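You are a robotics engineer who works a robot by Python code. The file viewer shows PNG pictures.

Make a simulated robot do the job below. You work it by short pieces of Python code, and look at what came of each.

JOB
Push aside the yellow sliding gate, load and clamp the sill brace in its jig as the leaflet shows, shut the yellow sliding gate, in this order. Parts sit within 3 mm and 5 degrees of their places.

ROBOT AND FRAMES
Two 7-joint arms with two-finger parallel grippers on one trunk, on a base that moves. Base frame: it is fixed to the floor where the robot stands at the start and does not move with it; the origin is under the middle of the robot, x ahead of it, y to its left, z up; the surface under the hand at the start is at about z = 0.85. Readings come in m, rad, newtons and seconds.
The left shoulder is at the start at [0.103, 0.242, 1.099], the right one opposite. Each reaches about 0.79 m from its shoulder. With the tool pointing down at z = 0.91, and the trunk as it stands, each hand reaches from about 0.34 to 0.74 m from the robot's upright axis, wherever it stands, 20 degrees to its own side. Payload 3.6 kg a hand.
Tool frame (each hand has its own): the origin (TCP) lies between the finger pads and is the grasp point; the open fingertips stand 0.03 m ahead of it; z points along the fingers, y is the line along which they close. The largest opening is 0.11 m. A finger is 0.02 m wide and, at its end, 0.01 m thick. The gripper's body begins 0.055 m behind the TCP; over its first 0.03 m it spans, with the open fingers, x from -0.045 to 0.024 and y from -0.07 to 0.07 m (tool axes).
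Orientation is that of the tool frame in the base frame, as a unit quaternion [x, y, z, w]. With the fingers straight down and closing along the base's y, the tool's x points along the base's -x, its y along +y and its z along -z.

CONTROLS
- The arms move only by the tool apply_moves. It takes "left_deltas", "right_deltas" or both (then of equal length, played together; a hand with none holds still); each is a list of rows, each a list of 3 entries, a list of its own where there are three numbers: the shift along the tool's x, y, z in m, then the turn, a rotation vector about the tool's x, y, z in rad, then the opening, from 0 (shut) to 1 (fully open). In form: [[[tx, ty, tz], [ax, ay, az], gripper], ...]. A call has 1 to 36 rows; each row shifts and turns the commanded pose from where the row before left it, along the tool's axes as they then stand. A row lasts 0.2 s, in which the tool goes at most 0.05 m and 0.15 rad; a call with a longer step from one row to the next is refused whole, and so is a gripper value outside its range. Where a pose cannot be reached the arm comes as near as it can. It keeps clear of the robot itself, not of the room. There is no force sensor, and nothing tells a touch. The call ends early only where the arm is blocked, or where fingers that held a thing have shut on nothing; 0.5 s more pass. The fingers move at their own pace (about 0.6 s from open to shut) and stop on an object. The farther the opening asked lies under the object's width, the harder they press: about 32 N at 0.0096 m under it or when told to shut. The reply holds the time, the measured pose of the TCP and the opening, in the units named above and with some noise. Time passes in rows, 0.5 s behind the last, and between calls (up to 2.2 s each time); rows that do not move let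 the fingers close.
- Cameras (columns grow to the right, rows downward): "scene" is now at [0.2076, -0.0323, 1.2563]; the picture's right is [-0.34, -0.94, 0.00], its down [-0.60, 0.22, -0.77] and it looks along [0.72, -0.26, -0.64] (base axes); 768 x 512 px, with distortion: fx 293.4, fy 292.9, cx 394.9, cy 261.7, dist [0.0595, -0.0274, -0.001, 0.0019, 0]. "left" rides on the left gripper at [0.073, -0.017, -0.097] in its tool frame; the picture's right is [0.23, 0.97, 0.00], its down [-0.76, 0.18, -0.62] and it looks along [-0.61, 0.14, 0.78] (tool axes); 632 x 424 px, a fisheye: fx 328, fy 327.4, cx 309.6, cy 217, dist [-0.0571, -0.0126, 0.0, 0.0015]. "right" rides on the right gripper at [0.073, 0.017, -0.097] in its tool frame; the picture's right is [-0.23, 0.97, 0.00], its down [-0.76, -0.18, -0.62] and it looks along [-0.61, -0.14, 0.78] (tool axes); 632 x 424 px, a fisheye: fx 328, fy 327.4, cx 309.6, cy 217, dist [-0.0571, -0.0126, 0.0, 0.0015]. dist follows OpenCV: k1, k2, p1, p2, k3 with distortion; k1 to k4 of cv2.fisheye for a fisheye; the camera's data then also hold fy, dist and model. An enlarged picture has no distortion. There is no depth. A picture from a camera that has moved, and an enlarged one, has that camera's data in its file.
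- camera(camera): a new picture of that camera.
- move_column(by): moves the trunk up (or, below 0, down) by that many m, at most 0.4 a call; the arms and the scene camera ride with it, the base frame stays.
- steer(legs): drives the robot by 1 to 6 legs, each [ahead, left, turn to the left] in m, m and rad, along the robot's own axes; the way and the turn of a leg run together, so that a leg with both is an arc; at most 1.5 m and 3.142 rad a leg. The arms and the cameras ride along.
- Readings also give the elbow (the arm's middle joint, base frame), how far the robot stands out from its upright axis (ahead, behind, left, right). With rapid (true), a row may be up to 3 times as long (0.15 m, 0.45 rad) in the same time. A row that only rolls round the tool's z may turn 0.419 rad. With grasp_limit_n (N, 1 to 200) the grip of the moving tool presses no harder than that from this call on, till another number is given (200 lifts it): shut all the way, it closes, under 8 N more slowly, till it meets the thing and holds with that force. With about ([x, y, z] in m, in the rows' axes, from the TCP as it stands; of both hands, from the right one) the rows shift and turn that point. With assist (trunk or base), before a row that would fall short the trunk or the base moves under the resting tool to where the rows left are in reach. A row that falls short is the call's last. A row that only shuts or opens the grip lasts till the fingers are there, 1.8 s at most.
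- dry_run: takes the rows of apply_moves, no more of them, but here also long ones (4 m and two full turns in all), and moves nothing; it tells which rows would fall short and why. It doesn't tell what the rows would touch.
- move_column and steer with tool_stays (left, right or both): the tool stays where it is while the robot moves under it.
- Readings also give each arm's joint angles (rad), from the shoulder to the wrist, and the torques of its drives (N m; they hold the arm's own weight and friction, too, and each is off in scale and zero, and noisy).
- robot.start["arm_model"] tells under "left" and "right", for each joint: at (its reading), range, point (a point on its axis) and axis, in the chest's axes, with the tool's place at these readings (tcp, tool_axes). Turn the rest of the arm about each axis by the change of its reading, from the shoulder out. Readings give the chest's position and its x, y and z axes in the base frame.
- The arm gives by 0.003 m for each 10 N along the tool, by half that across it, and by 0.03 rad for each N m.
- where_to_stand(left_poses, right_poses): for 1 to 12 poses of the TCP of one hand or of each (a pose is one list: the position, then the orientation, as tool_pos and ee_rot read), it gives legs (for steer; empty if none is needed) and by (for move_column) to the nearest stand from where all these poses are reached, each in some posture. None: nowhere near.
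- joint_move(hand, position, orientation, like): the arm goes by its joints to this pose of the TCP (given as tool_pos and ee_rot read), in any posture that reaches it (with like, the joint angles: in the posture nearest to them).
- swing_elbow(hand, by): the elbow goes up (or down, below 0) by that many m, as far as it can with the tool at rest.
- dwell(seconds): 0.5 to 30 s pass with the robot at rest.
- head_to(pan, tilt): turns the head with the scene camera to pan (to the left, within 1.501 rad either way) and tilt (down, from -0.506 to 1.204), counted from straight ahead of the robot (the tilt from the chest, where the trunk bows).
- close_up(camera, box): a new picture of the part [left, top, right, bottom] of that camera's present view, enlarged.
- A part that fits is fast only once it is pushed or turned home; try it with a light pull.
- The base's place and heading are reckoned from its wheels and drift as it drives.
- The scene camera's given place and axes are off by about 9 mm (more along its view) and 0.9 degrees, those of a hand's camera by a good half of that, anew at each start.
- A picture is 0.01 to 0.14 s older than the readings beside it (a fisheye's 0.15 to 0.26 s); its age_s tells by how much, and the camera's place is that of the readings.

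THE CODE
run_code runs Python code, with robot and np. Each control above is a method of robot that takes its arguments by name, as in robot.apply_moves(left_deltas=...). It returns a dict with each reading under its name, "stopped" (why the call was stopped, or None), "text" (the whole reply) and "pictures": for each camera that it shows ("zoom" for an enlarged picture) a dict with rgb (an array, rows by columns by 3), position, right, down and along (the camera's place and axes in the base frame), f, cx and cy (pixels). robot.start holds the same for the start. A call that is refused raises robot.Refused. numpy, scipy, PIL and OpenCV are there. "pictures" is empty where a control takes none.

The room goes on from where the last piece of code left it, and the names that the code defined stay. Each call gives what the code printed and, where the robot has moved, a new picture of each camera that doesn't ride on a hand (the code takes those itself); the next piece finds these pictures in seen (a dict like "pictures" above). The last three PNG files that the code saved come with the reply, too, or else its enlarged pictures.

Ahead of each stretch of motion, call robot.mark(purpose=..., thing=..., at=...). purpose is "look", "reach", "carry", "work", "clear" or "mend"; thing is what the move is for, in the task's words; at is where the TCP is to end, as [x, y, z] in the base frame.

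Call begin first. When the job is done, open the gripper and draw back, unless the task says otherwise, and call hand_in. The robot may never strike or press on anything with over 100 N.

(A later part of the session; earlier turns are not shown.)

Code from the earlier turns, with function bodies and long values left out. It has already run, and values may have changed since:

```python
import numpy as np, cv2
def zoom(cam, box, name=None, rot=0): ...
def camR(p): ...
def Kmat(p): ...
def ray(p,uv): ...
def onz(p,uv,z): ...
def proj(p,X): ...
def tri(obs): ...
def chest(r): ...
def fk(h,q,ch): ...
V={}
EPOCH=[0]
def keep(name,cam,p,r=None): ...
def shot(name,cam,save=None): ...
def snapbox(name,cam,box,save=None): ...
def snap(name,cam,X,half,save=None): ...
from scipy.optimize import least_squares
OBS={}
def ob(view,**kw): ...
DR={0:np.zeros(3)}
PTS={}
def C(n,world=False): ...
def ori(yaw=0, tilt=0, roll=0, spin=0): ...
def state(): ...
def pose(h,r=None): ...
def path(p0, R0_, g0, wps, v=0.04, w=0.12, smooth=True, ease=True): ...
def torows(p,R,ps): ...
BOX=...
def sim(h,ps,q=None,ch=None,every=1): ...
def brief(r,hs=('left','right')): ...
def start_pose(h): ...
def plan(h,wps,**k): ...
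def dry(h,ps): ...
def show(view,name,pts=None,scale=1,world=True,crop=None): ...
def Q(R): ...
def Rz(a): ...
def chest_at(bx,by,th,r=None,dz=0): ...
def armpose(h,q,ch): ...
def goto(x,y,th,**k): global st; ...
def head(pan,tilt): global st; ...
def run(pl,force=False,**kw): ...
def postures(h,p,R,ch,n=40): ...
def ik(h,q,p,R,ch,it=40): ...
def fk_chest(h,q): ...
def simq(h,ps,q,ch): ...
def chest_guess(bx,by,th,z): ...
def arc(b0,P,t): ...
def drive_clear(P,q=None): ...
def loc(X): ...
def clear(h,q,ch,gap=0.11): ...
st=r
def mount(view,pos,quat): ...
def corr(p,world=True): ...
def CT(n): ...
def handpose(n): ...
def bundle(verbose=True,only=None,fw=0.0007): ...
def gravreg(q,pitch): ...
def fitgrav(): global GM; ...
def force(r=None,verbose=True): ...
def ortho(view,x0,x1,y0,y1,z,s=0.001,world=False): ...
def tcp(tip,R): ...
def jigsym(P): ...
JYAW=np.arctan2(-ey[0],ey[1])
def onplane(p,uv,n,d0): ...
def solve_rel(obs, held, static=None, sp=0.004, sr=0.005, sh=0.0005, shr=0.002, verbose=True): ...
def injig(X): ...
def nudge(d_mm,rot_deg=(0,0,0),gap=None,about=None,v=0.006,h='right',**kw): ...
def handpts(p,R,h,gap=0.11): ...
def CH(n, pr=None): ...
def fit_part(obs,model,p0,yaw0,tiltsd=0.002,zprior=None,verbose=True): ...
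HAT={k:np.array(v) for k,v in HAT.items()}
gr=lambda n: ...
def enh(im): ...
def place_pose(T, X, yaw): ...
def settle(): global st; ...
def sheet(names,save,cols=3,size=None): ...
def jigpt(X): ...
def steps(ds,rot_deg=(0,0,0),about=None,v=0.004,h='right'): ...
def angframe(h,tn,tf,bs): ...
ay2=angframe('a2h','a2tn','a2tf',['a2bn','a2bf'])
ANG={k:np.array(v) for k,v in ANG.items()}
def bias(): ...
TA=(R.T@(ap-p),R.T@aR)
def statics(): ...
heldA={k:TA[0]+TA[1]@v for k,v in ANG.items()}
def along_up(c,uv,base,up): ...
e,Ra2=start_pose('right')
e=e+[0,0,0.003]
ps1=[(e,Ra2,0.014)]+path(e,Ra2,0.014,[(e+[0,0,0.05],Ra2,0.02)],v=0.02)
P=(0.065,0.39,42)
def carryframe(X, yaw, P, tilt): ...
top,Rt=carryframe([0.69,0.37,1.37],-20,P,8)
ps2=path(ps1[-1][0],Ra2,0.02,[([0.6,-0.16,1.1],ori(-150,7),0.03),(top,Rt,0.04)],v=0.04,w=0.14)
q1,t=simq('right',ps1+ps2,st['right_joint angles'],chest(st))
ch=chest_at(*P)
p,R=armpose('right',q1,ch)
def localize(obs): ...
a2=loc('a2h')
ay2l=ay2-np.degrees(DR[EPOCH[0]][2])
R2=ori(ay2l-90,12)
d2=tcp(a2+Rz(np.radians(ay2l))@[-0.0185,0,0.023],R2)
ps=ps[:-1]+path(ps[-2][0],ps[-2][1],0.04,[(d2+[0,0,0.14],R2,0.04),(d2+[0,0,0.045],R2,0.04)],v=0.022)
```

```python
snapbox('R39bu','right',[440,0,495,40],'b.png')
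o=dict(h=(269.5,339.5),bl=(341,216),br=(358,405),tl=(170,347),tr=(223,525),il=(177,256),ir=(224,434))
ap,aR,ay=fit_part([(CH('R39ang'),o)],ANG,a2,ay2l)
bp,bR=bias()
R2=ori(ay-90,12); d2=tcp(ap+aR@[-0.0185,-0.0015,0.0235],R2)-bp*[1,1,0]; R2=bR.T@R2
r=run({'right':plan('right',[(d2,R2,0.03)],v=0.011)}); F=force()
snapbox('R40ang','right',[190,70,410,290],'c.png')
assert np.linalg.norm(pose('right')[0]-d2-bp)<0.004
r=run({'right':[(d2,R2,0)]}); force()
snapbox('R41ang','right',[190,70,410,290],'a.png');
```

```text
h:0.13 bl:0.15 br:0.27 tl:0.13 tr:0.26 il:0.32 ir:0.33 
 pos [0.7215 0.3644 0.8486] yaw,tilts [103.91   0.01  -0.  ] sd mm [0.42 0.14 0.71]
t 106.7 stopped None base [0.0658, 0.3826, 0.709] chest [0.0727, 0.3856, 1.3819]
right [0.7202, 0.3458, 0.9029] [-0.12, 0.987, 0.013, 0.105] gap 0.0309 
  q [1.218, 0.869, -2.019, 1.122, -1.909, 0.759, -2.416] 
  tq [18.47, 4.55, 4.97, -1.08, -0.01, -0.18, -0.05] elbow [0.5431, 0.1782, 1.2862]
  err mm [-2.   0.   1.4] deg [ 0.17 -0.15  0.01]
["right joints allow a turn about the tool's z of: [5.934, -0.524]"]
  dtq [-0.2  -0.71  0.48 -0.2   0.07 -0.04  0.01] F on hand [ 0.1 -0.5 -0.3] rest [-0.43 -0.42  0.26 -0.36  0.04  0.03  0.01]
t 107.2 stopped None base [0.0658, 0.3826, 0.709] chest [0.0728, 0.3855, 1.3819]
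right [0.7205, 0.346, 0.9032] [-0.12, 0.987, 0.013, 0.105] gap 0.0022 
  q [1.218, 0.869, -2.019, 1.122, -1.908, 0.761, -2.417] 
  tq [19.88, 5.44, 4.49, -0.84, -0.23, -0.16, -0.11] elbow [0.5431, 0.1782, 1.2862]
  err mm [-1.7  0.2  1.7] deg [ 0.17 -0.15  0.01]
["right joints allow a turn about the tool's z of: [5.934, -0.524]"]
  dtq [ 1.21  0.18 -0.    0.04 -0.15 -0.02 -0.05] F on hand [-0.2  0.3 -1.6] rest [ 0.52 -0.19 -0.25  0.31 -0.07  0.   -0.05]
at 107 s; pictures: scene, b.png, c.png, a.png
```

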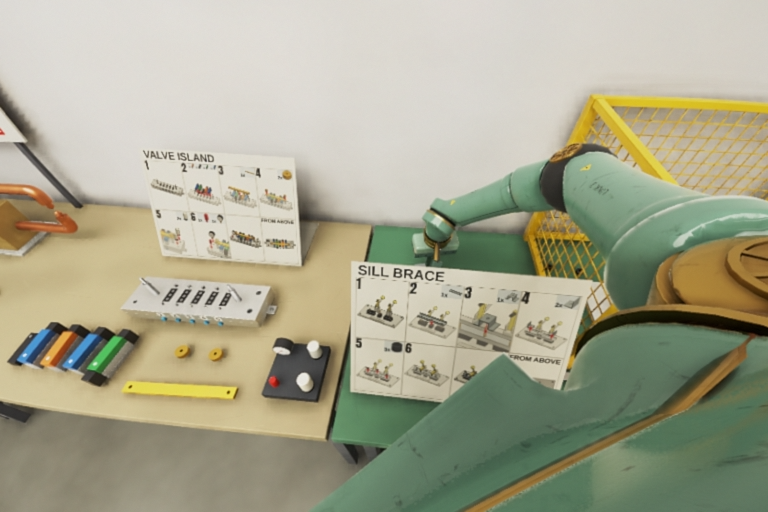

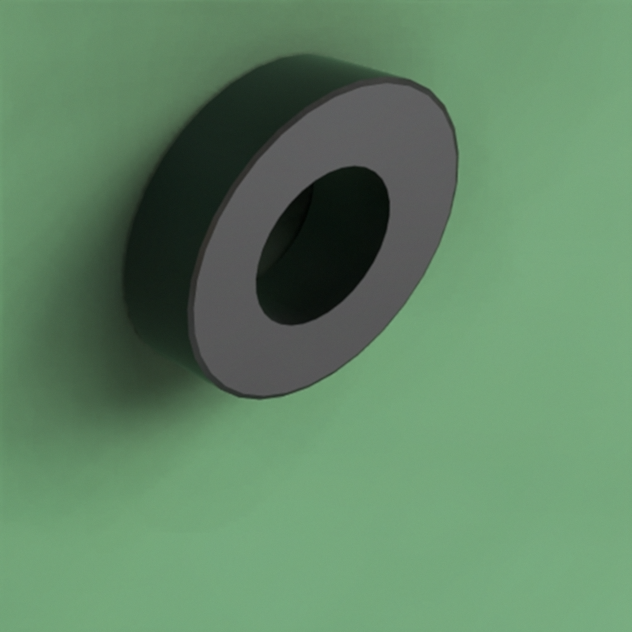

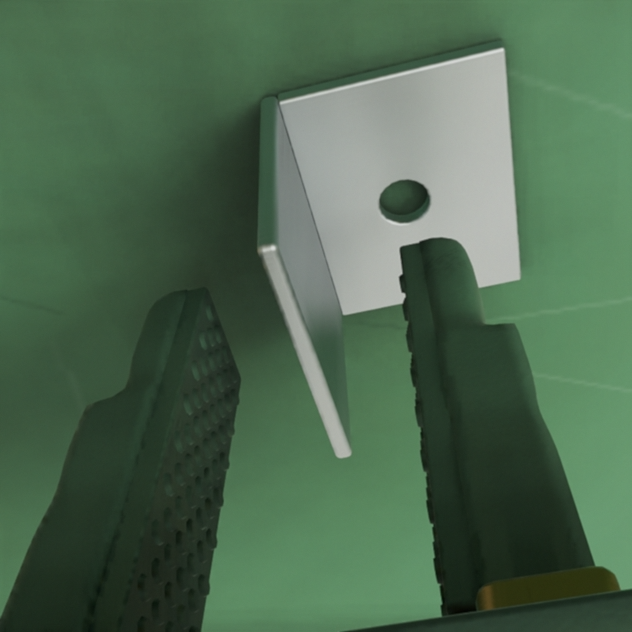

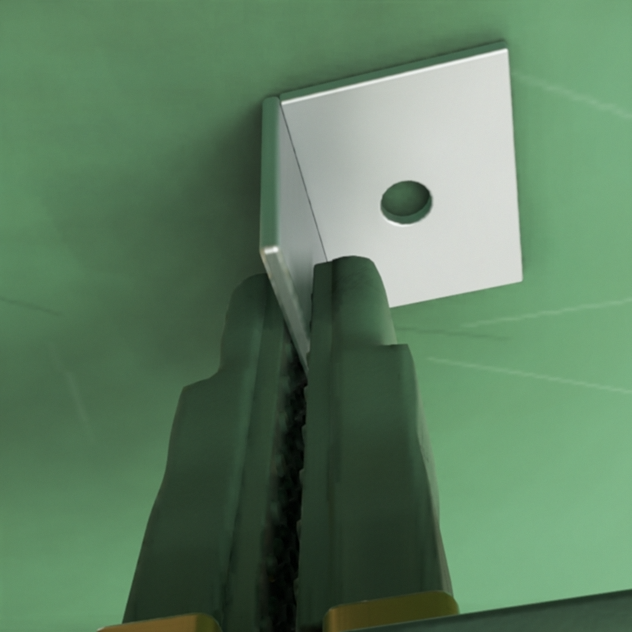

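```python
o41=dict(h=(406.5,202.5),bl=(508,48),br=(523,281),tl=(270,251),il=(281,103))
ap,aR,ay=fit_part([(CH('R41ang'),o41)],ANG,ap,ay,tiltsd=0.004)
p,R=pose('right'); TA2=(R.T@(ap-p),R.T@aR); print(TA2[0])
c39=C('R39bu',True)
for zz in (0.858,):
    cc=onz(c39,(323,246),zz); print(cc,[round(np.linalg.norm(onz(c39,uv,zz)-cc)*1000,1) for uv in [(390,80),(459,165),(260,400),(188,310),(358,165),(390,208),(290,325),(256,285)]])
    for z2 in (0.846,0.848): print(np.linalg.norm((onz(c39,(123,270),z2)-cc)[:2]),np.linalg.norm((onz(c39,(205,110),z2)-cc)[:2]),np.linalg.norm((onz(c39,(295,238),z2)-cc)[:2]))
PTS['bu3']=cc; OBS.pop(('R9chan','bu3'),None)
ps_up=plan('right',[(d2+[0,0.01,0.22],R2,0),([0.70,0.36,1.39],ori(0,12),0)],v=0.035,w=0.09)
q1,t=simq('right',ps_up,st['right_joint angles'],chest(st)); print(t)
e_=EPOCH[0]; EPOCH[0]=0
for J in [(0.08,0.06,12),(0.07,0.02,12),(0.06,0.0,20),(0.05,0.0,12),(0.04,0.02,20)]:
    ch=chest_at(*J); p,R=armpose('right',q1,ch); e,Ra2=place_pose(TA2,jigpt([0,-0.0958,0.003]),90)
    print(J,p,simq('right',path(p,R,0.01,[(e+[0,0.02,0.3],Ra2,0.01),(e,Ra2,0.01)]),q1,ch)[1])
EPOCH[0]=e_
```

```text
h:0.07 bl:0.13 br:0.13 tl:0.11 il:0.24 
 pos [0.7193 0.3645 0.8489] yaw,tilts [103.73   0.07  -0.01] sd mm [0.42 0.17 0.63]
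[0.0082 0.0182 0.0538]
[0.6615 0.4586 0.858 ] [np.float64(8.9), np.float64(9.0), np.float64(9.2), np.float64(9.3), np.float64(4.5), np.float64(4.5), np.float64(4.6), np.float64(4.6)]
0.00929968055452362 0.008842299108690692 0.00474763111724706
0.010139999476325955 0.009764773843942769 0.003552763375938141
clear (0.055, 'leafLow', 'hand') jm [0.58 1.3  0.48 0.87 0.77 0.78 0.25] e 0.000 q2max 1.15 end [ 2.39  1.01 -2.08  1.49 -2.09  2.08 -2.75]
(0.08, 0.06, 12) [ 0.6259 -0.2636  1.39  ] clear (0.043, 'gate', 'fore') jm [0.49 1.33 0.01 0.83 0.78 0.82 0.01] e 0.001 q2max 1.24 end [ 1.53  1.01 -2.42  1.29 -1.59  0.59 -2.79]
(0.07, 0.02, 12) [ 0.6159 -0.3036  1.39  ] clear (0.012, 'gate', 'fore') jm [0.6  1.33 0.44 0.83 0.78 0.83 0.05] e 0.000 q2max 1.23 end [ 1.37  1.01 -2.1   1.31 -1.87  0.77 -2.7 ]
(0.06, 0.0, 20) [ 0.6456 -0.2445  1.39  ] clear (0.01, 'gate', 'fore') jm [0.59 1.14 0.25 0.72 0.73 0.81 0.06] e 0.000 q2max 1.43 end [ 1.48  1.15 -2.3   1.43 -1.88  0.67 -2.52]
(0.05, 0.0, 12) [ 0.5959 -0.3236  1.39  ] clear (0.01, 'gate', 'fore') jm [0.61 1.34 0.49 0.9  0.78 0.83 0.07] e 0.000 q2max 1.14 end [ 1.33  0.94 -2.04  1.23 -1.86  0.82 -2.73]
(0.04, 0.02, 20) [ 0.6256 -0.2245  1.39  ] clear (0.032, 'gate', 'fore') jm [0.56 1.19 0.12 0.83 0.75 0.82 0.01] e 0.000 q2max 1.38 end [ 1.51  1.1  -2.38  1.3  -1.65  0.61 -2.7 ]
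at 107 s; pictures: none, as the robot has not moved
```

```python
ps_up=plan('right',[(d2+[0,0.01,0.22],R2,0),([0.70,0.37,1.39],ori(-10,12),0)],v=0.035,w=0.09)
q1,t=simq('right',ps_up,st['right_joint angles'],chest(st)); print(t)
e_=EPOCH[0]; EPOCH[0]=0
for J in [(0.08,0.06,12),(0.08,0.10,15),(0.07,0.10,22),(0.06,0.06,22),(0.09,0.13,22),(0.10,0.12,30),(0.14,0.1,30)]:
    ch=chest_at(*J); p,R=armpose('right',q1,ch); e,Ra2=place_pose(TA2,jigpt([0,-0.0958,0.003]),90)
    print(J,p,simq('right',path(p,R,0.01,[([0.6,-0.26,1.1],ori(-25,12),0.01),(e+[0,0,0.07],Ra2,0.01),(e,Ra2,0.01)],v=0.025),q1,ch)[1])
EPOCH[0]=e_
```

```text
clear (0.054, 'leafLow', 'hand') jm [0.6  1.3  0.48 0.88 0.77 0.76 0.42] e 0.000 q2max 1.14 end [ 2.37  0.96 -2.08  1.46 -2.1   2.11 -2.58]
(0.08, 0.06, 12) [ 0.6307 -0.2549  1.39  ] clear (0.03, 'gate', 'fore') jm [0.61 1.35 0.43 0.72 0.69 0.78 0.18] e 0.000 q2max 1.22 end [ 1.36  1.08 -2.11  1.29 -1.79  0.73 -2.81]
(0.08, 0.1, 15) [ 0.6464 -0.1856  1.39  ] clear (0.05, 'gate', 'fore') jm [0.61 1.2  0.34 0.71 0.69 0.78 0.03] e 0.000 q2max 1.36 end [ 1.4   1.18 -2.21  1.25 -1.61  0.65 -2.97]
(0.07, 0.1, 22) [ 0.667  -0.1145  1.39  ] clear (0.053, 'gate', 'fore') jm [0.6  0.99 0.08 0.65 0.6  0.77 0.04] e 0.000 q2max 1.57 end [ 1.55  1.31 -2.47  1.3  -1.47  0.53 -2.97]
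(0.06, 0.06, 22) [ 0.657  -0.1545  1.39  ] clear (0.036, 'gate', 'fore') jm [0.61 1.1  0.21 0.65 0.63 0.78 0.21] e 0.000 q2max 1.47 end [ 1.49  1.27 -2.35  1.35 -1.67  0.6  -2.78]
(0.09, 0.13, 22) [ 0.687  -0.0845  1.39  ] clear (0.063, 'gate', 'fore') jm [0.6  0.85 0.01 0.61 0.53 0.77 0.01] e 0.005 q2max 1.72 end [ 1.43  1.41 -2.31  1.33 -1.57  0.56 -2.99]
(0.1, 0.12, 30) [ 0.721  -0.0093  1.39  ] clear (0.058, 'gate', 'fore') jm [0.56 0.42 0.11 0.47 0.23 0.76 0.01] e 0.000 q2max 2.14 end [ 1.55  1.65 -2.46  1.44 -1.64  0.52 -2.95]
(0.14, 0.1, 30) [ 0.761  -0.0293  1.39  ] clear (0.035, 'gate', 'fore') jm [0.55 0.31 0.01 0.32 0.15 0.76 0.01] e 0.000 q2max 2.25 end [ 1.76  1.83 -2.56  1.64 -2.04  0.65 -2.76]
at 107 s; pictures: none, as the robot has not moved
```

```python
J=(0.066,0.07,15)
robot.mark(purpose="carry", thing="second sill brace angle bracket", at=[0.60,-0.345,0.945])
r=run({'right':ps_up}); print(drive_clear(J)); assert drive_clear(J)[0]>0.06
snapbox('R42ang','right',[190,70,410,290],'c.png')
assert st['right_finger_gap']>0.001
r=goto(*J)
shot('S43','scene'); shot('L43','left'); snap('S43jig','scene',jigpt([0.04,0.02,0]),0.15,'a.png'); snap('L43jig','left',jigpt([0.04,0,0]),0.13,'b.png');
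```

```text
t 111.5 stopped None base [0.0658, 0.3826, 0.709] chest [0.0729, 0.3855, 1.3818]
right [0.7004, 0.3675, 1.3908] [0.084, 0.991, -0.008, 0.104] gap 0.0023 
  q [2.372, 0.97, -2.075, 1.468, -2.108, 2.115, -2.592] 
  tq [17.67, -8.69, 6.9, -2.06, -0.2, -0.18, -0.08] elbow [0.5195, 0.1311, 1.5093]
  err mm [ 0.4 -2.5  0.8] deg [0.1  0.01 0.32]
["right joints allow a turn about the tool's z of: [5.934, -0.349]"]
(0.087, 'wallL', 'hand')
t 114.4 stopped None base [0.0666, 0.0666, 0.27] chest [0.0785, 0.0672, 1.3827]
left [0.2657, 0.2714, 1.6105] [-0.142, 0.988, 0.003, 0.064] gap 0.1099 
  q [2.894, 0.527, -1.794, 1.555, -1.557, 2.532, -3.018] 
  tq [6.44, -0.88, 3.23, -4.42, 0.04, -0.06, -0.02] elbow [0.0779, 0.4561, 1.6522]
right [0.6388, -0.2151, 1.3899] [0.298, 0.949, -0.029, 0.099] gap 0.0023 
  q [2.37, 0.97, -2.075, 1.468, -2.107, 2.115, -2.592] 
  tq [17.73, -10.42, 6.9, -2.01, -0.18, -0.15, -0.1] elbow [0.3747, -0.3518, 1.5102]
[]
at 114 s; pictures: scene, c.png, a.png, b.png
```

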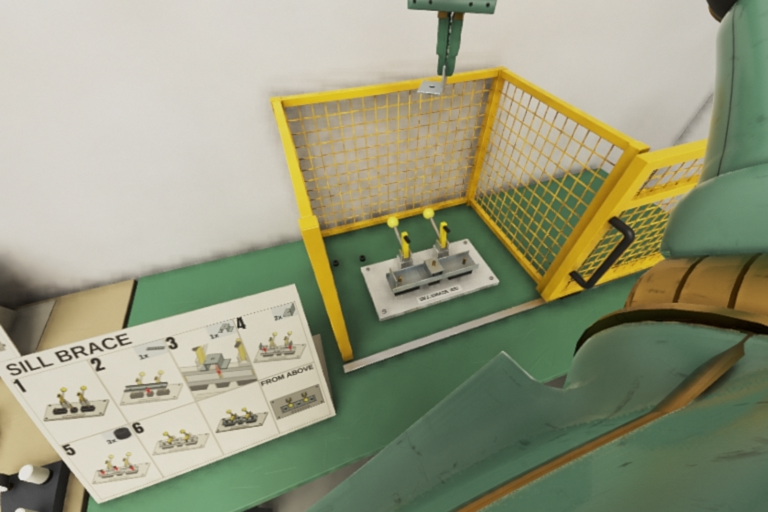

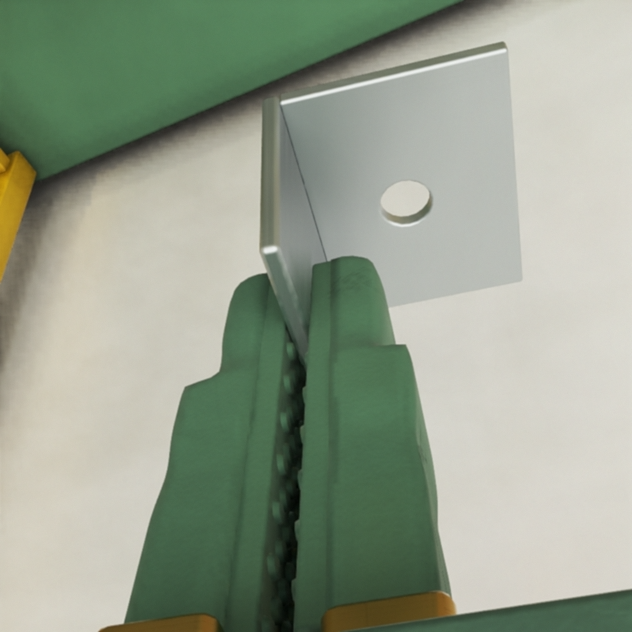

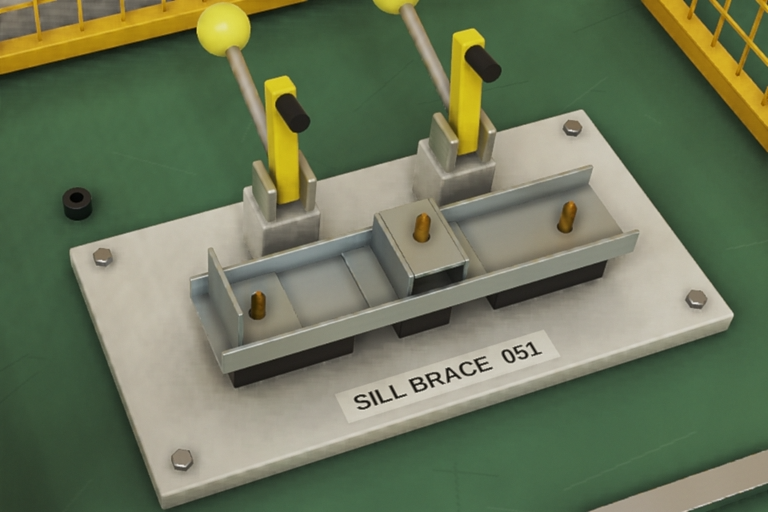

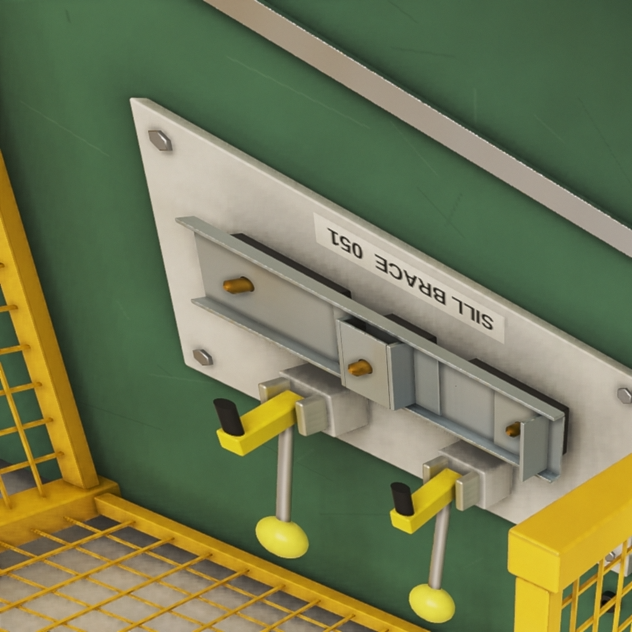

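```python
localize({'S43jig':dict(bFL=(182,458.5),bBL=(102,255.5),bBR=(573,126.5),bFR=(697,297),pinL=(258,291),pinM=(423.5,213),pinR=(572,201),ballL=(223.5,29),bu2=(77,197))})
jy=np.degrees(JYAW-DR[EPOCH[0]][2]); OFF=np.array([0.004,-0.004,-0.001])
e,Ra2=place_pose(TA2,jigpt([0,-0.0958,0.034])-OFF,jy+90)
ps=plan('right',[([0.595,-0.26,1.1],ori(-25,12),0),(e+[0,0,0.04],Ra2,0)],v=0.033)
ps+=path(ps[-1][0],Ra2,0,[(e,Ra2,0)],v=0.013); ps+=[ps[-1]]
print(len(ps),simq('right',ps,st['right_joint angles'],chest(st))[1]); dry('right',ps+[(e-[0,0,0.035],Ra2,0)])
print('gate corner',onz(C('S43',True),(637,154),1.272))
robot.mark(purpose="carry", thing="second sill brace angle bracket", at=(e-[0,0,0.031]).tolist())
r=run({'right':ps}); force(); print(clear('right',st['right_joint angles'],chest(st)))
SB=[385,225,505,305]
snapbox('R44ang','right',[190,70,410,290],'a.png'); snapbox('R44w','right',[330,40,550,220],'b.png'); snapbox('S44z','scene',SB,'c.png');
```

```text
drift [0.008  0.0077 0.0043] res mm [0.7 0.4 0.2 0.2 0.4 0.5 0.3 0.2 0.4]
20 clear (0.037, 'gate', 'fore') jm [0.62 1.22 0.36 0.69 0.67 0.78 0.14] e 0.000 q2max 1.34 end [ 1.5   1.26 -2.2   1.43 -1.83  0.77 -2.82]
every row is in reach
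gate corner [ 0.4662 -0.4667  1.272 ]
t 119.1 stopped None base [0.0667, 0.067, 0.27] chest [0.0802, 0.0691, 1.3795]
right [0.6053, -0.3452, 0.9786] [-0.002, 0.994, -0.001, 0.107] gap 0.0023 
  q [1.534, 1.26, -2.238, 1.429, -1.808, 0.759, -2.826] 
  tq [13.99, 0.74, 5.79, -1.25, -0.11, -0.27, -0.06] elbow [0.3548, -0.406, 1.3527]
  err mm [ 2.2 -0.1 -0.9] deg [-0.1  -0.17 -0.04]
["right joints allow a turn about the tool's z of: [5.934, -0.175]"]
  dtq [ 0.22 -0.88  0.4  -0.4  -0.07 -0.09  0.  ] F on hand [-0.7  0.1 -0.2] rest [-0.16 -0.82  0.11 -0.19 -0.    0.04  0.  ]
(0.04, 'gate', 'fore')
at 119 s; pictures: scene, a.png, b.png, c.png
```

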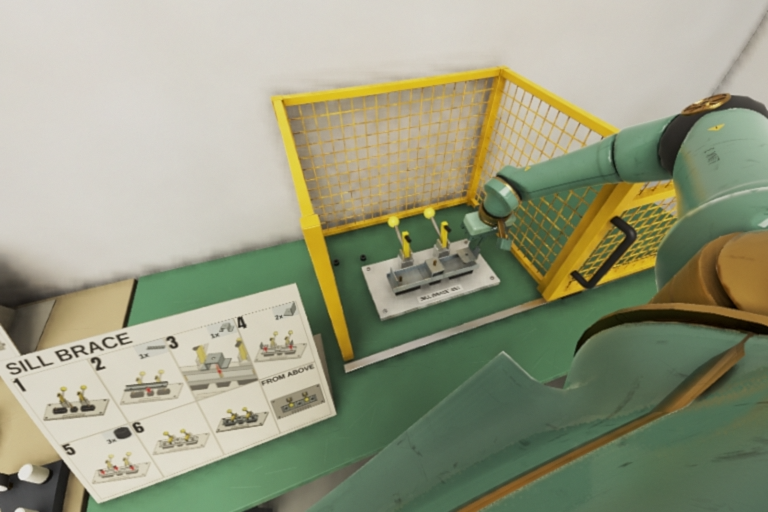

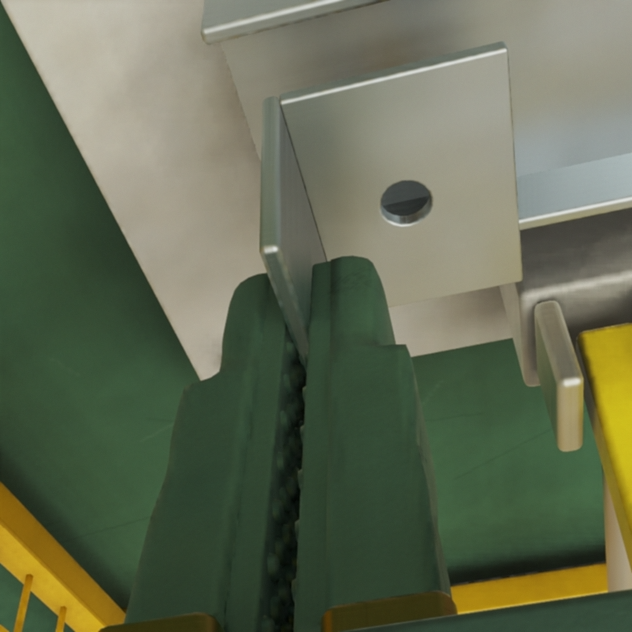

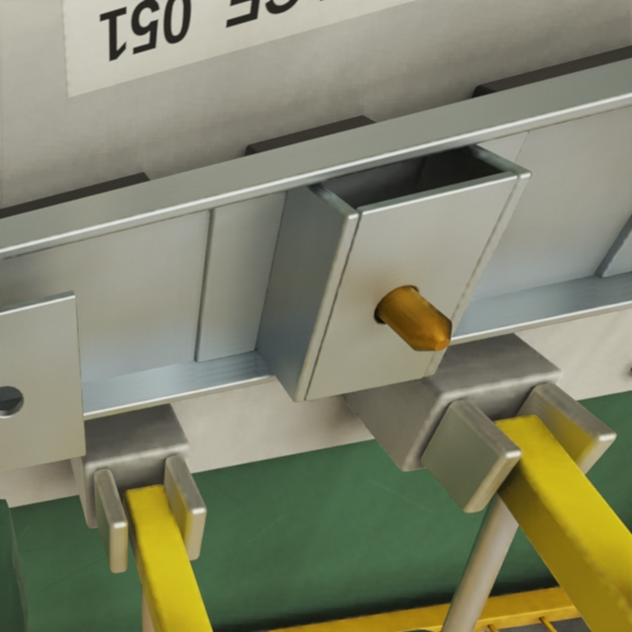

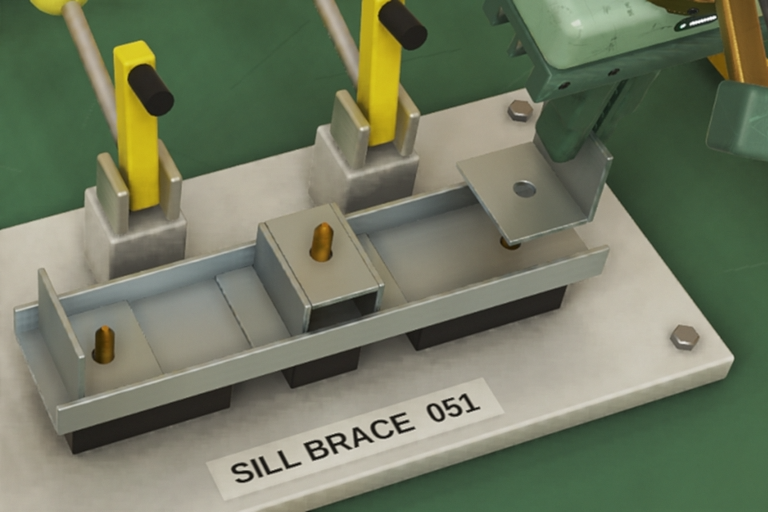

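```python
_st2=statics
def statics():
    s=_st2()
    for k in ('tnr','tnl','tfr','tfl'): s['k'+k]=jigpt(HAT[k]+[-0.0003,-0.0004,0.003])
    return s
heldA2={k:TA2[0]+TA2[1]@v for k,v in ANG.items()}
o44={'R44ang':dict(o41,kcFR=(204,36)),'R44w':dict(ktnr=(347,213),ktnl=(530,174),ktfr=(296,402),pinMc=(441,344)),
'S44z':dict(h=(525,188),br=(457,164),bl=(510,238),il=(587,218),tl=(611,157),pinL=(105.5,325),pinM=(325,223),bFR=(686,335),bBR=(520.5,109),kcFR=(607,246),kcFL=(58,408),kcBL=(15,308))}
p_,R_,H=solve_rel(o44,heldA2,statics())
for k in ['h','bl','br','il']: print(k,injig(H[k]))
p_,R_,H2=solve_rel({k:v for k,v in o44.items() if k[0]=='R'},heldA2,statics(),verbose=False); print(injig(H2['h']))
```

```text
R44ang.h:0.1 R44ang.bl:0.1 R44ang.br:0.1 R44ang.tl:0.1 R44ang.il:0.3 R44ang.kcFR:0.6 R44w.ktnr:0.7 R44w.ktnl:0.4 R44w.ktfr:0.4 R44w.pinMc:0.0 S44z.h:0.2 S44z.br:1.4 S44z.bl:0.9 S44z.il:0.4 S44z.tl:0.6 S44z.pinL:0.3 S44z.pinM:0.2 S44z.bFR:0.4 S44z.bBR:0.4 S44z.kcFR:0.6 S44z.kcFL:0.4 S44z.kcBL:0.2 
hand true-reading mm [ 3.3 -4.7 -0.9] deg [0.17 0.08 0.01] in hand [ 0. -0. -0.] [-0.04  0.01  0.01] sd [0.45 0.4  0.52]
h [  1.6 -96.6  36.2]
bl [-22.4 -76.6  36.2]
br [ 25.6 -76.7  36.3]
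il [ -22.4 -113.6   36.2]
hand true-reading mm [ 3.7 -4.2 -1. ] deg [-0.04  0.05  0.04] in hand [-0. -0.  0.] [-0.02 -0.01  0.  ] sd [0.62 0.51 0.75]
[  2.  -96.3  36.1]
at 119 s; pictures: none, as the robot has not moved
```

```python
F=steps([[-1.4,0.7,-3.5],[0,0,-11]],v=0.004)
snapbox('R45ang','right',[190,70,410,290],'a.png'); snapbox('S45z','scene',SB,'b.png');
```

```text
t 120.5 stopped None base [0.0667, 0.067, 0.27] chest [0.08, 0.0694, 1.3796]
right [0.6027, -0.3447, 0.9657] [-0.003, 0.994, 0.0, 0.107] gap 0.0023 
  q [1.491, 1.241, -2.232, 1.405, -1.789, 0.716, -2.815] 
  tq [13.87, 3.22, 4.74, -2.0, -0.23, -0.13, -0.1] elbow [0.3605, -0.4016, 1.3474]
  err mm [ 1.  -0.3  0.7] deg [ 0.01 -0.17  0.08]
["right joints allow a turn about the tool's z of: [5.76, -0.175]"]
  dtq [-0.02  0.85 -0.43 -1.1  -0.19  0.05 -0.04] F on hand [-0.4  2.   0.2] rest [ 0.11 -0.04 -0.06 -0.19  0.05 -0.01 -0.04]
at 121 s; pictures: scene, a.png, b.png
```

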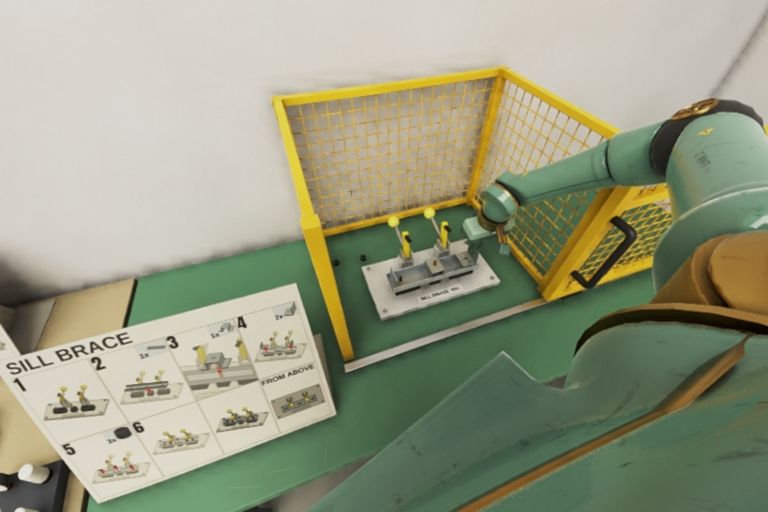

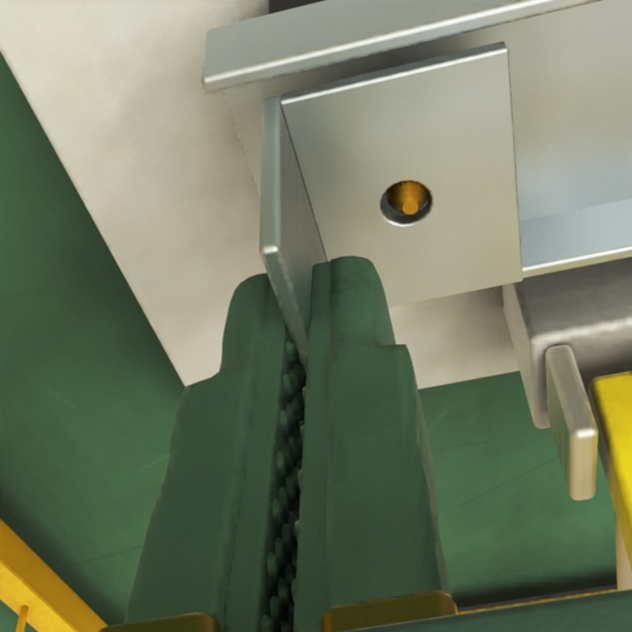

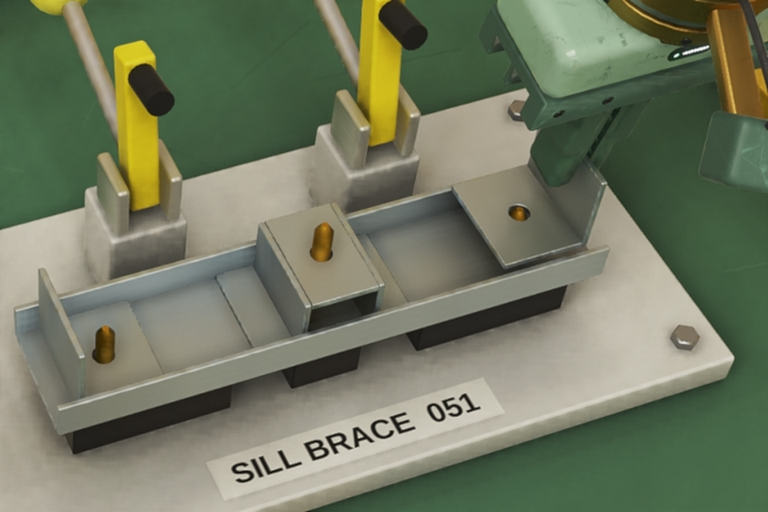

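```python
F=steps([[-0.4,0.5,-3],[0,0,-15]],v=0.004)
snapbox('R46ang','right',[190,70,410,290],'a.png'); snapbox('S46z','scene',SB,'b.png');
snap('S46bu','scene',loc('bu1')+[0,-0.02,0.03],0.09,'c.png');
```

```text
t 122.2 stopped None base [0.0668, 0.067, 0.27] chest [0.0776, 0.07, 1.3795]
right [0.6008, -0.3435, 0.952] [-0.002, 0.994, -0.001, 0.105] gap 0.0023 
  q [1.438, 1.206, -2.225, 1.363, -1.758, 0.675, -2.81] 
  tq [9.56, 1.1, 3.49, -0.32, 0.06, -0.14, -0.11] elbow [0.3637, -0.396, 1.3421]
  err mm [-0.5  0.4  5. ] deg [-0.1   0.06 -0.04]
["right joints allow a turn about the tool's z of: [5.76, -0.175]"]
  dtq [-4.66 -2.14 -1.38  0.69  0.1   0.04 -0.05] F on hand [-2.4 -1.2 12.3] rest [-1.19 -0.56  0.54 -0.13 -0.04  0.06 -0.05]
at 122 s; pictures: scene, a.png, b.png, c.png
```

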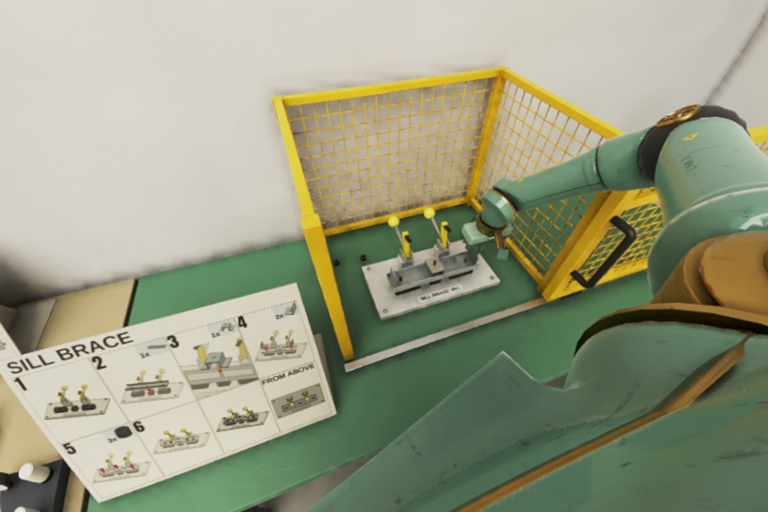

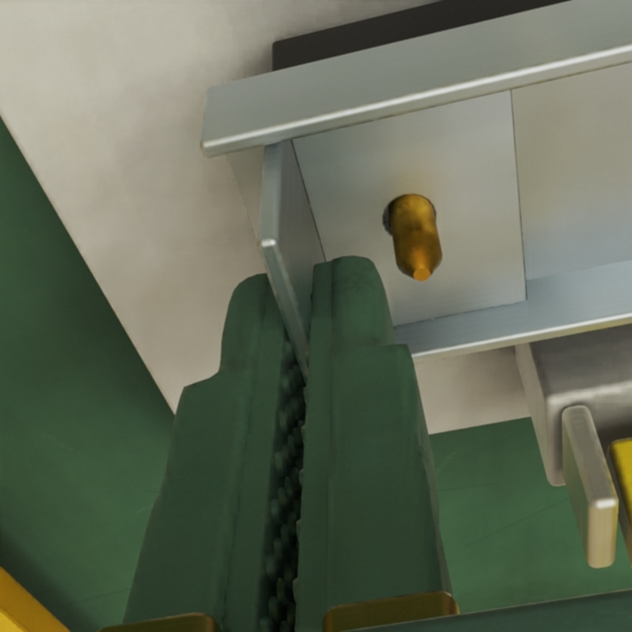

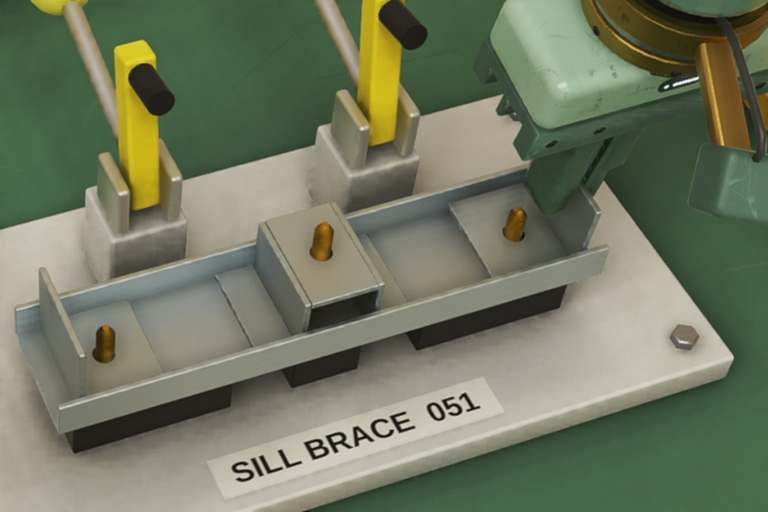

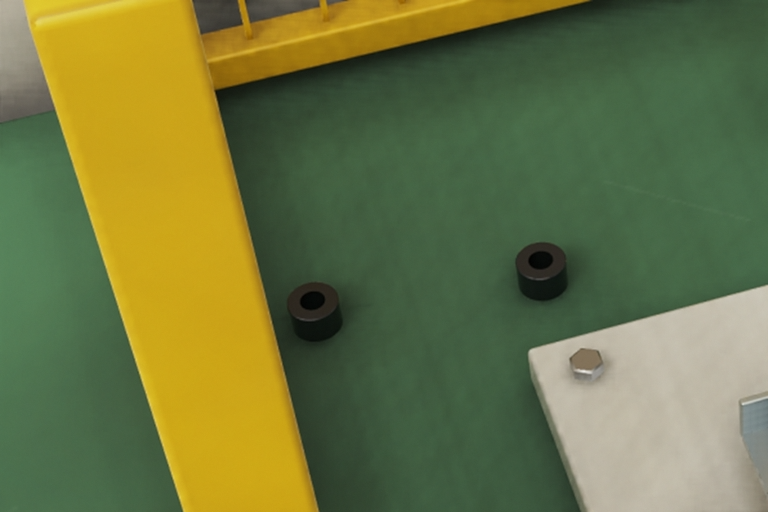

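```python
pp,RR,yy=fit_part([(CH('R46ang'),dict(h=(410,217),br=(526,301),tl=(268,243)))],ANG,pose('right')[0]+pose('right')[1]@TA2[0],90,tiltsd=0.2)
e,Ra2=start_pose('right'); e=e+[0,0,0.003]
ps1=[(e,Ra2,0.014)]+path(e,Ra2,0.014,[(e+[0,0,0.03],Ra2,0.02),(e+[0,0.005,0.055],ori(-6,12),0.02)],v=0.02)
robot.mark(purpose="clear", thing="second sill brace angle bracket", at=ps1[-1][0].tolist())
r=run({'right':ps1})
snapbox('R47ang','right',[230,0,430,200],'a.png'); snap('S47z','scene',jigpt([0,-0.085,0.015]),0.05,'b.png'); snap('L47z','left',jigpt([0,-0.085,0.015]),0.06,'c.png');
```

```text
h:0.00 br:0.00 tl:0.00 
 pos [ 0.6069 -0.3251  0.8983] yaw,tilts [89.3   1.34 -4.14] sd mm [2.26 0.28 2.77]
t 123.5 stopped None base [0.0667, 0.067, 0.27] chest [0.0803, 0.0702, 1.381]
right [0.6006, -0.339, 1.0061] [0.052, 0.993, -0.009, 0.107] gap 0.0192 
  q [1.559, 1.326, -2.154, 1.538, -1.974, 0.906, -2.676] 
  tq [12.21, 0.13, 6.19, -0.62, 0.02, -0.13, -0.05] elbow [0.3375, -0.4159, 1.3618]
  err mm [-0.7 -0.1  1.1] deg [-0.42 -0.28 -0.04]
["right joints allow a turn about the tool's z of: [5.76, -0.349]"]
at 123 s; pictures: scene, a.png, b.png, c.png
```

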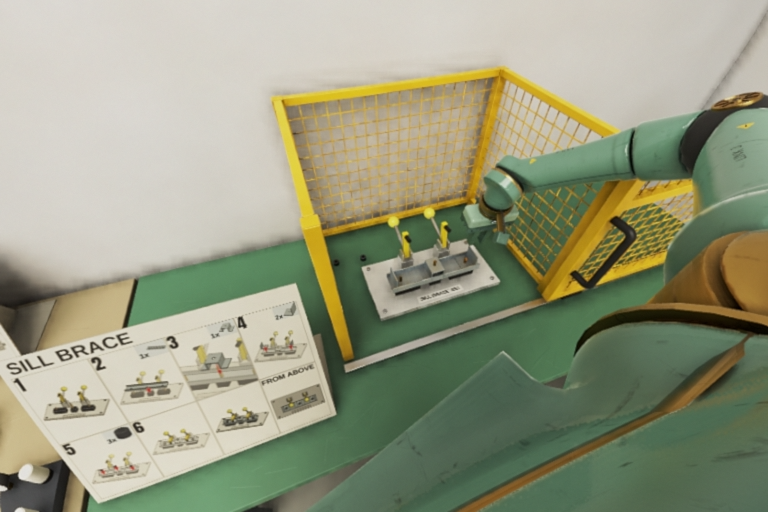

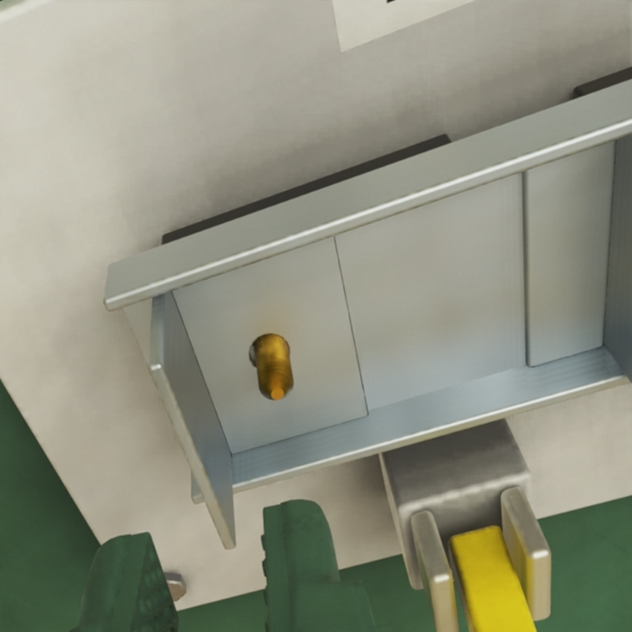

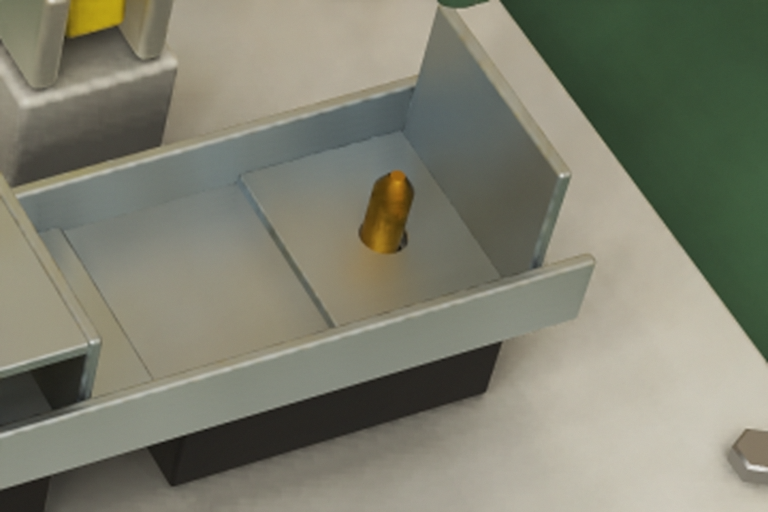

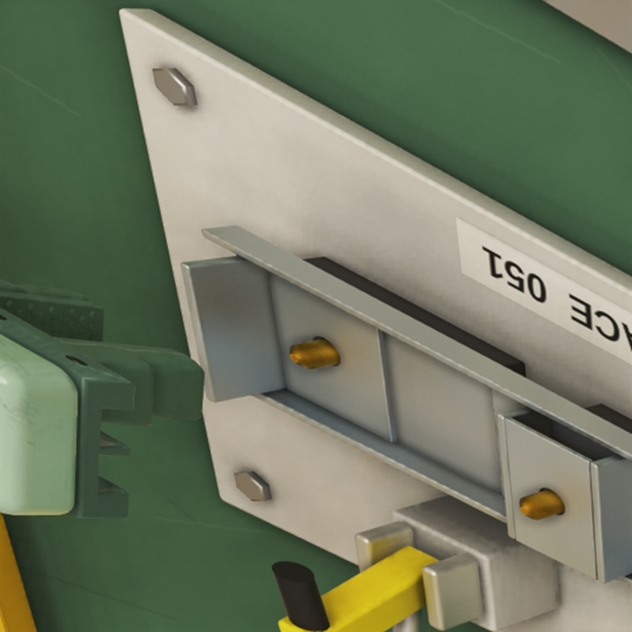

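```python
def aligned(view,o,static=None):
    static=static or statics(); c=dict(C(view)); R=camR(c); D=[(R.T@ray(c,uv)[1],static[k] if k in static else loc(k)) for k,uv in o.items()]
    def res(x):
        Rr=cv2.Rodrigues(x[3:].copy())[0]@R
        return np.r_[x[:3]/0.003,x[3:]/0.004,np.concatenate([np.cross(Rr.T@(X-c['position']-x[:3]),d)/0.0004 for d,X in D])]
    x=least_squares(res,np.zeros(6),x_scale=0.001).x; c['position']=c['position']+x[:3]; c['right'],c['down'],c['along']=(cv2.Rodrigues(x[3:].copy())[0]@R).T; return c
cs=aligned('S47z',dict(pinRc=(398,175),kcFR=(592,259))); cr=aligned('R47ang',dict(pinRc=(278,394),kcFR=(106,304),kcBR=(194,498)))
pp,RR,yy=fit_part([(cs,dict(h=(383,236),br=(241,176),tl=(565,176),ir=(403,130))),(cr,dict(h=(269.5,353),br=(367,415),tl=(156,368),tr=(230,546),ir=(232,454)))],ANG,jigpt([0,-0.0958,0.003]),90,tiltsd=0.2); print(injig(pp))
for n,y in (('L',-0.167),('R',-0.281)):
    BOX['arm'+n]=[[0.66,y-0.008,0.92],[0.70,y+0.008,0.997]]; BOX['post'+n]=[[0.668,y-0.018,0.85],[0.707,y+0.018,0.942]]; BOX['ball'+n]=[[0.70,y-0.016,0.92],[0.802,y+0.016,0.972]]
BOX['wallL']=[[0.47,0.047,0.85],[0.92,0.053,1.272]]; BOX['wallLtop']=[[0.47,0.037,1.25],[0.92,0.063,1.272]]; BOX['wallLbot']=[[0.47,0.039,0.85],[0.92,0.063,0.872]]; BOX['postFL']=[[0.467,0.033,0.85],[0.50,0.063,1.272]]
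e,Ra2=start_pose('right')
ps2=plan('right',[([0.60,-0.29,1.09],ori(-25,8),0.035)])
q1,t=simq('right',ps2,st['right_joint angles'],chest(st)); print(t)
for K in [(0.14,0.05,32),(0.14,0.02,38),(0.14,0.07,40),(0.14,0.0,45)]:
    ch=chest_at(*K); p,R=armpose('right',q1,ch); print(K,p,fk('right',q1,ch)[2][1],drive_clear(K,q1))
    Rb=ori(-10,6); g2=tcp(loc('bu2')-[0,0,0.006],Rb)
    q2,t=simq('right',path(p,R,0.035,[(g2+[0,0,0.13],Rb,0.035),(g2,Rb,0.035)]),q1,ch); print('  bu2',t)
    Rq=ori(-90,6); f2=tcp(jigpt([0,0.0958,0.01]),Rq)
    q3,t=simq('right',path(g2,Rb,0.018,[(g2+[0,0,0.11],Rb,0.018),(f2+[0,0,0.09],Rq,0.018),(f2,Rq,0.018)]),q2,ch); print('  put',t)
    for yw in (60,80):
        Rb1=ori(yw,22); g1=tcp(loc('bu1')-[0,0,0.005],Rb1)
        q4,t=simq('right',path(f2,Rq,0.03,[(f2+[0,0,0.1],Rq,0.03),(g1+[0,-0.02,0.13],Rb1,0.03),(g1,Rb1,0.03)]),q3,ch); print('  bu1',yw,t)
```

```text
h:0.44 br:0.77 tl:0.53 ir:0.15 h:0.47 br:0.58 tl:0.30 tr:1.26 ir:0.36 
 pos [ 0.6105 -0.3315  0.894 ] yaw,tilts [89.15  0.21 -0.31] sd mm [0.33 0.25 0.48]
[  0.2 -96.4   3.8]
clear (0.033, 'armR', 'hand') jm [1.2  1.23 0.42 0.82 0.78 1.52 0.37] e 0.000 q2max 1.33 end [ 1.77  1.32 -2.1   1.69 -2.09  1.34 -2.39]
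(0.14, 0.05, 32) [ 0.7528 -0.1405  1.09  ] [ 0.2975 -0.1371  1.3806] (0.062, 'armL', 'hand')
  bu2 clear (0.029, 'ballL', 'hand') jm [1.24 1.22 0.46 0.85 0.8  1.57 0.66] e 0.000 q2max 1.27 end [ 1.18  0.82 -2.03  1.08 -1.82  0.83 -2.23]
  put clear (0.013, 'armL', 'hand') jm [1.45 1.2  0.46 0.48 0.54 1.51 0.8 ] e 0.000 q2max 1.36 end [ 1.28  1.21 -2.11  1.85 -2.32  1.08 -0.44]
  bu1 60 clear (0.01, 'wallLbot', 'hand') jm [1.17 1.17 0.01 0.43 0.42 1.47 0.01] e 0.035 q2max 1.38 end [ 1.33  0.77 -2.36  1.19 -1.7   0.23 -2.99]
  bu1 80 clear (0.005, 'wallLbot', 'hand') jm [1.15 1.12 0.01 0.43 0.43 1.47 0.01] e 0.063 q2max 1.39 end [ 1.4   0.71 -2.56  1.28 -1.8   0.05 -2.99]
(0.14, 0.02, 38) [ 0.7694 -0.1054  1.09  ] [ 0.3162 -0.1496  1.3806] (0.062, 'armL', 'hand')
  bu2 clear (0.029, 'ballL', 'hand') jm [1.24 1.28 0.45 0.84 0.79 1.57 0.67] e 0.000 q2max 1.29 end [ 1.19  0.91 -2.06  1.18 -1.86  0.8  -2.09]
  put clear (0.013, 'armL', 'hand') jm [1.44 1.13 0.41 0.41 0.5  1.51 0.94] e 0.000 q2max 1.44 end [ 1.28  1.27 -2.15  1.91 -2.36  1.06 -0.31]
  bu1 60 clear (0.007, 'wallLbot', 'hand') jm [1.19 1.11 0.01 0.37 0.37 1.46 0.01] e 0.017 q2max 1.46 end [ 1.32  0.84 -2.35  1.22 -1.65  0.22 -2.99]
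  bu1 80 clear (0.006, 'wallLbot', 'hand') jm [1.14 1.1  0.01 0.37 0.38 1.46 0.01] e 0.053 q2max 1.46 end [ 1.4   0.79 -2.56  1.3  -1.76  0.04 -2.99]
(0.14, 0.07, 40) [ 0.7734 -0.0334  1.09  ] [ 0.322  -0.0934  1.3806] (0.008, 'wallLtop', 'fore')
  bu2 clear (0.015, 'wallLtop', 'fore') jm [1.24 1.23 0.41 0.83 0.78 1.57 0.65] e 0.000 q2max 1.33 end [ 1.2   1.05 -2.13  1.25 -1.81  0.7  -2.11]
  put clear (0.013, 'armL', 'hand') jm [1.41 0.91 0.21 0.39 0.49 1.54 0.9 ] e 0.000 q2max 1.65 end [ 1.41  1.43 -2.36  1.93 -2.35  0.94 -0.35]
  bu1 60 clear (0.004, 'wallLbot', 'hand') jm [1.11 0.87 0.01 0.34 0.35 1.47 0.01] e 0.029 q2max 1.69 end [ 1.31  1.   -2.36  1.3  -1.7   0.16 -2.99]
  bu1 80 clear (0.005, 'wallLbot', 'hand') jm [1.09 0.87 0.01 0.34 0.01 1.48 0.01] e 0.064 q2max 1.70 end [ 1.3   0.87 -2.56  1.05 -2.85 -0.42 -1.72]
(0.14, 0.0, 45) [ 0.78   -0.0478  1.09  ] [ 0.3356 -0.1469  1.3806] (0.024, 'wallL', 'hand')
  bu2 clear (0.028, 'wallLtop', 'fore') jm [1.24 1.24 0.42 0.82 0.78 1.57 0.68] e 0.000 q2max 1.32 end [ 1.2   1.03 -2.12  1.28 -1.89  0.73 -1.94]
  put clear (0.013, 'armL', 'hand') jm [1.42 1.   0.29 0.35 0.47 1.52 1.05] e 0.000 q2max 1.57 end [ 1.34  1.36 -2.27  1.97 -2.39  1.   -0.17]
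  bu1 60 clear (0.001, 'wallLbot', 'hand') jm [1.33 0.96 0.23 0.3  0.31 1.46 0.01] e 0.000 q2max 1.60 end [ 1.28  0.95 -2.33  1.27 -1.61  0.18 -2.99]
  bu1 80 clear (0.007, 'wallLbot', 'hand') jm [1.11 0.96 0.01 0.3  0.32 1.46 0.01] e 0.046 q2max 1.61 end [ 1.39  0.91 -2.56  1.34 -1.74  0.02 -2.99]
at 123 s; pictures: none, as the robot has not moved
```

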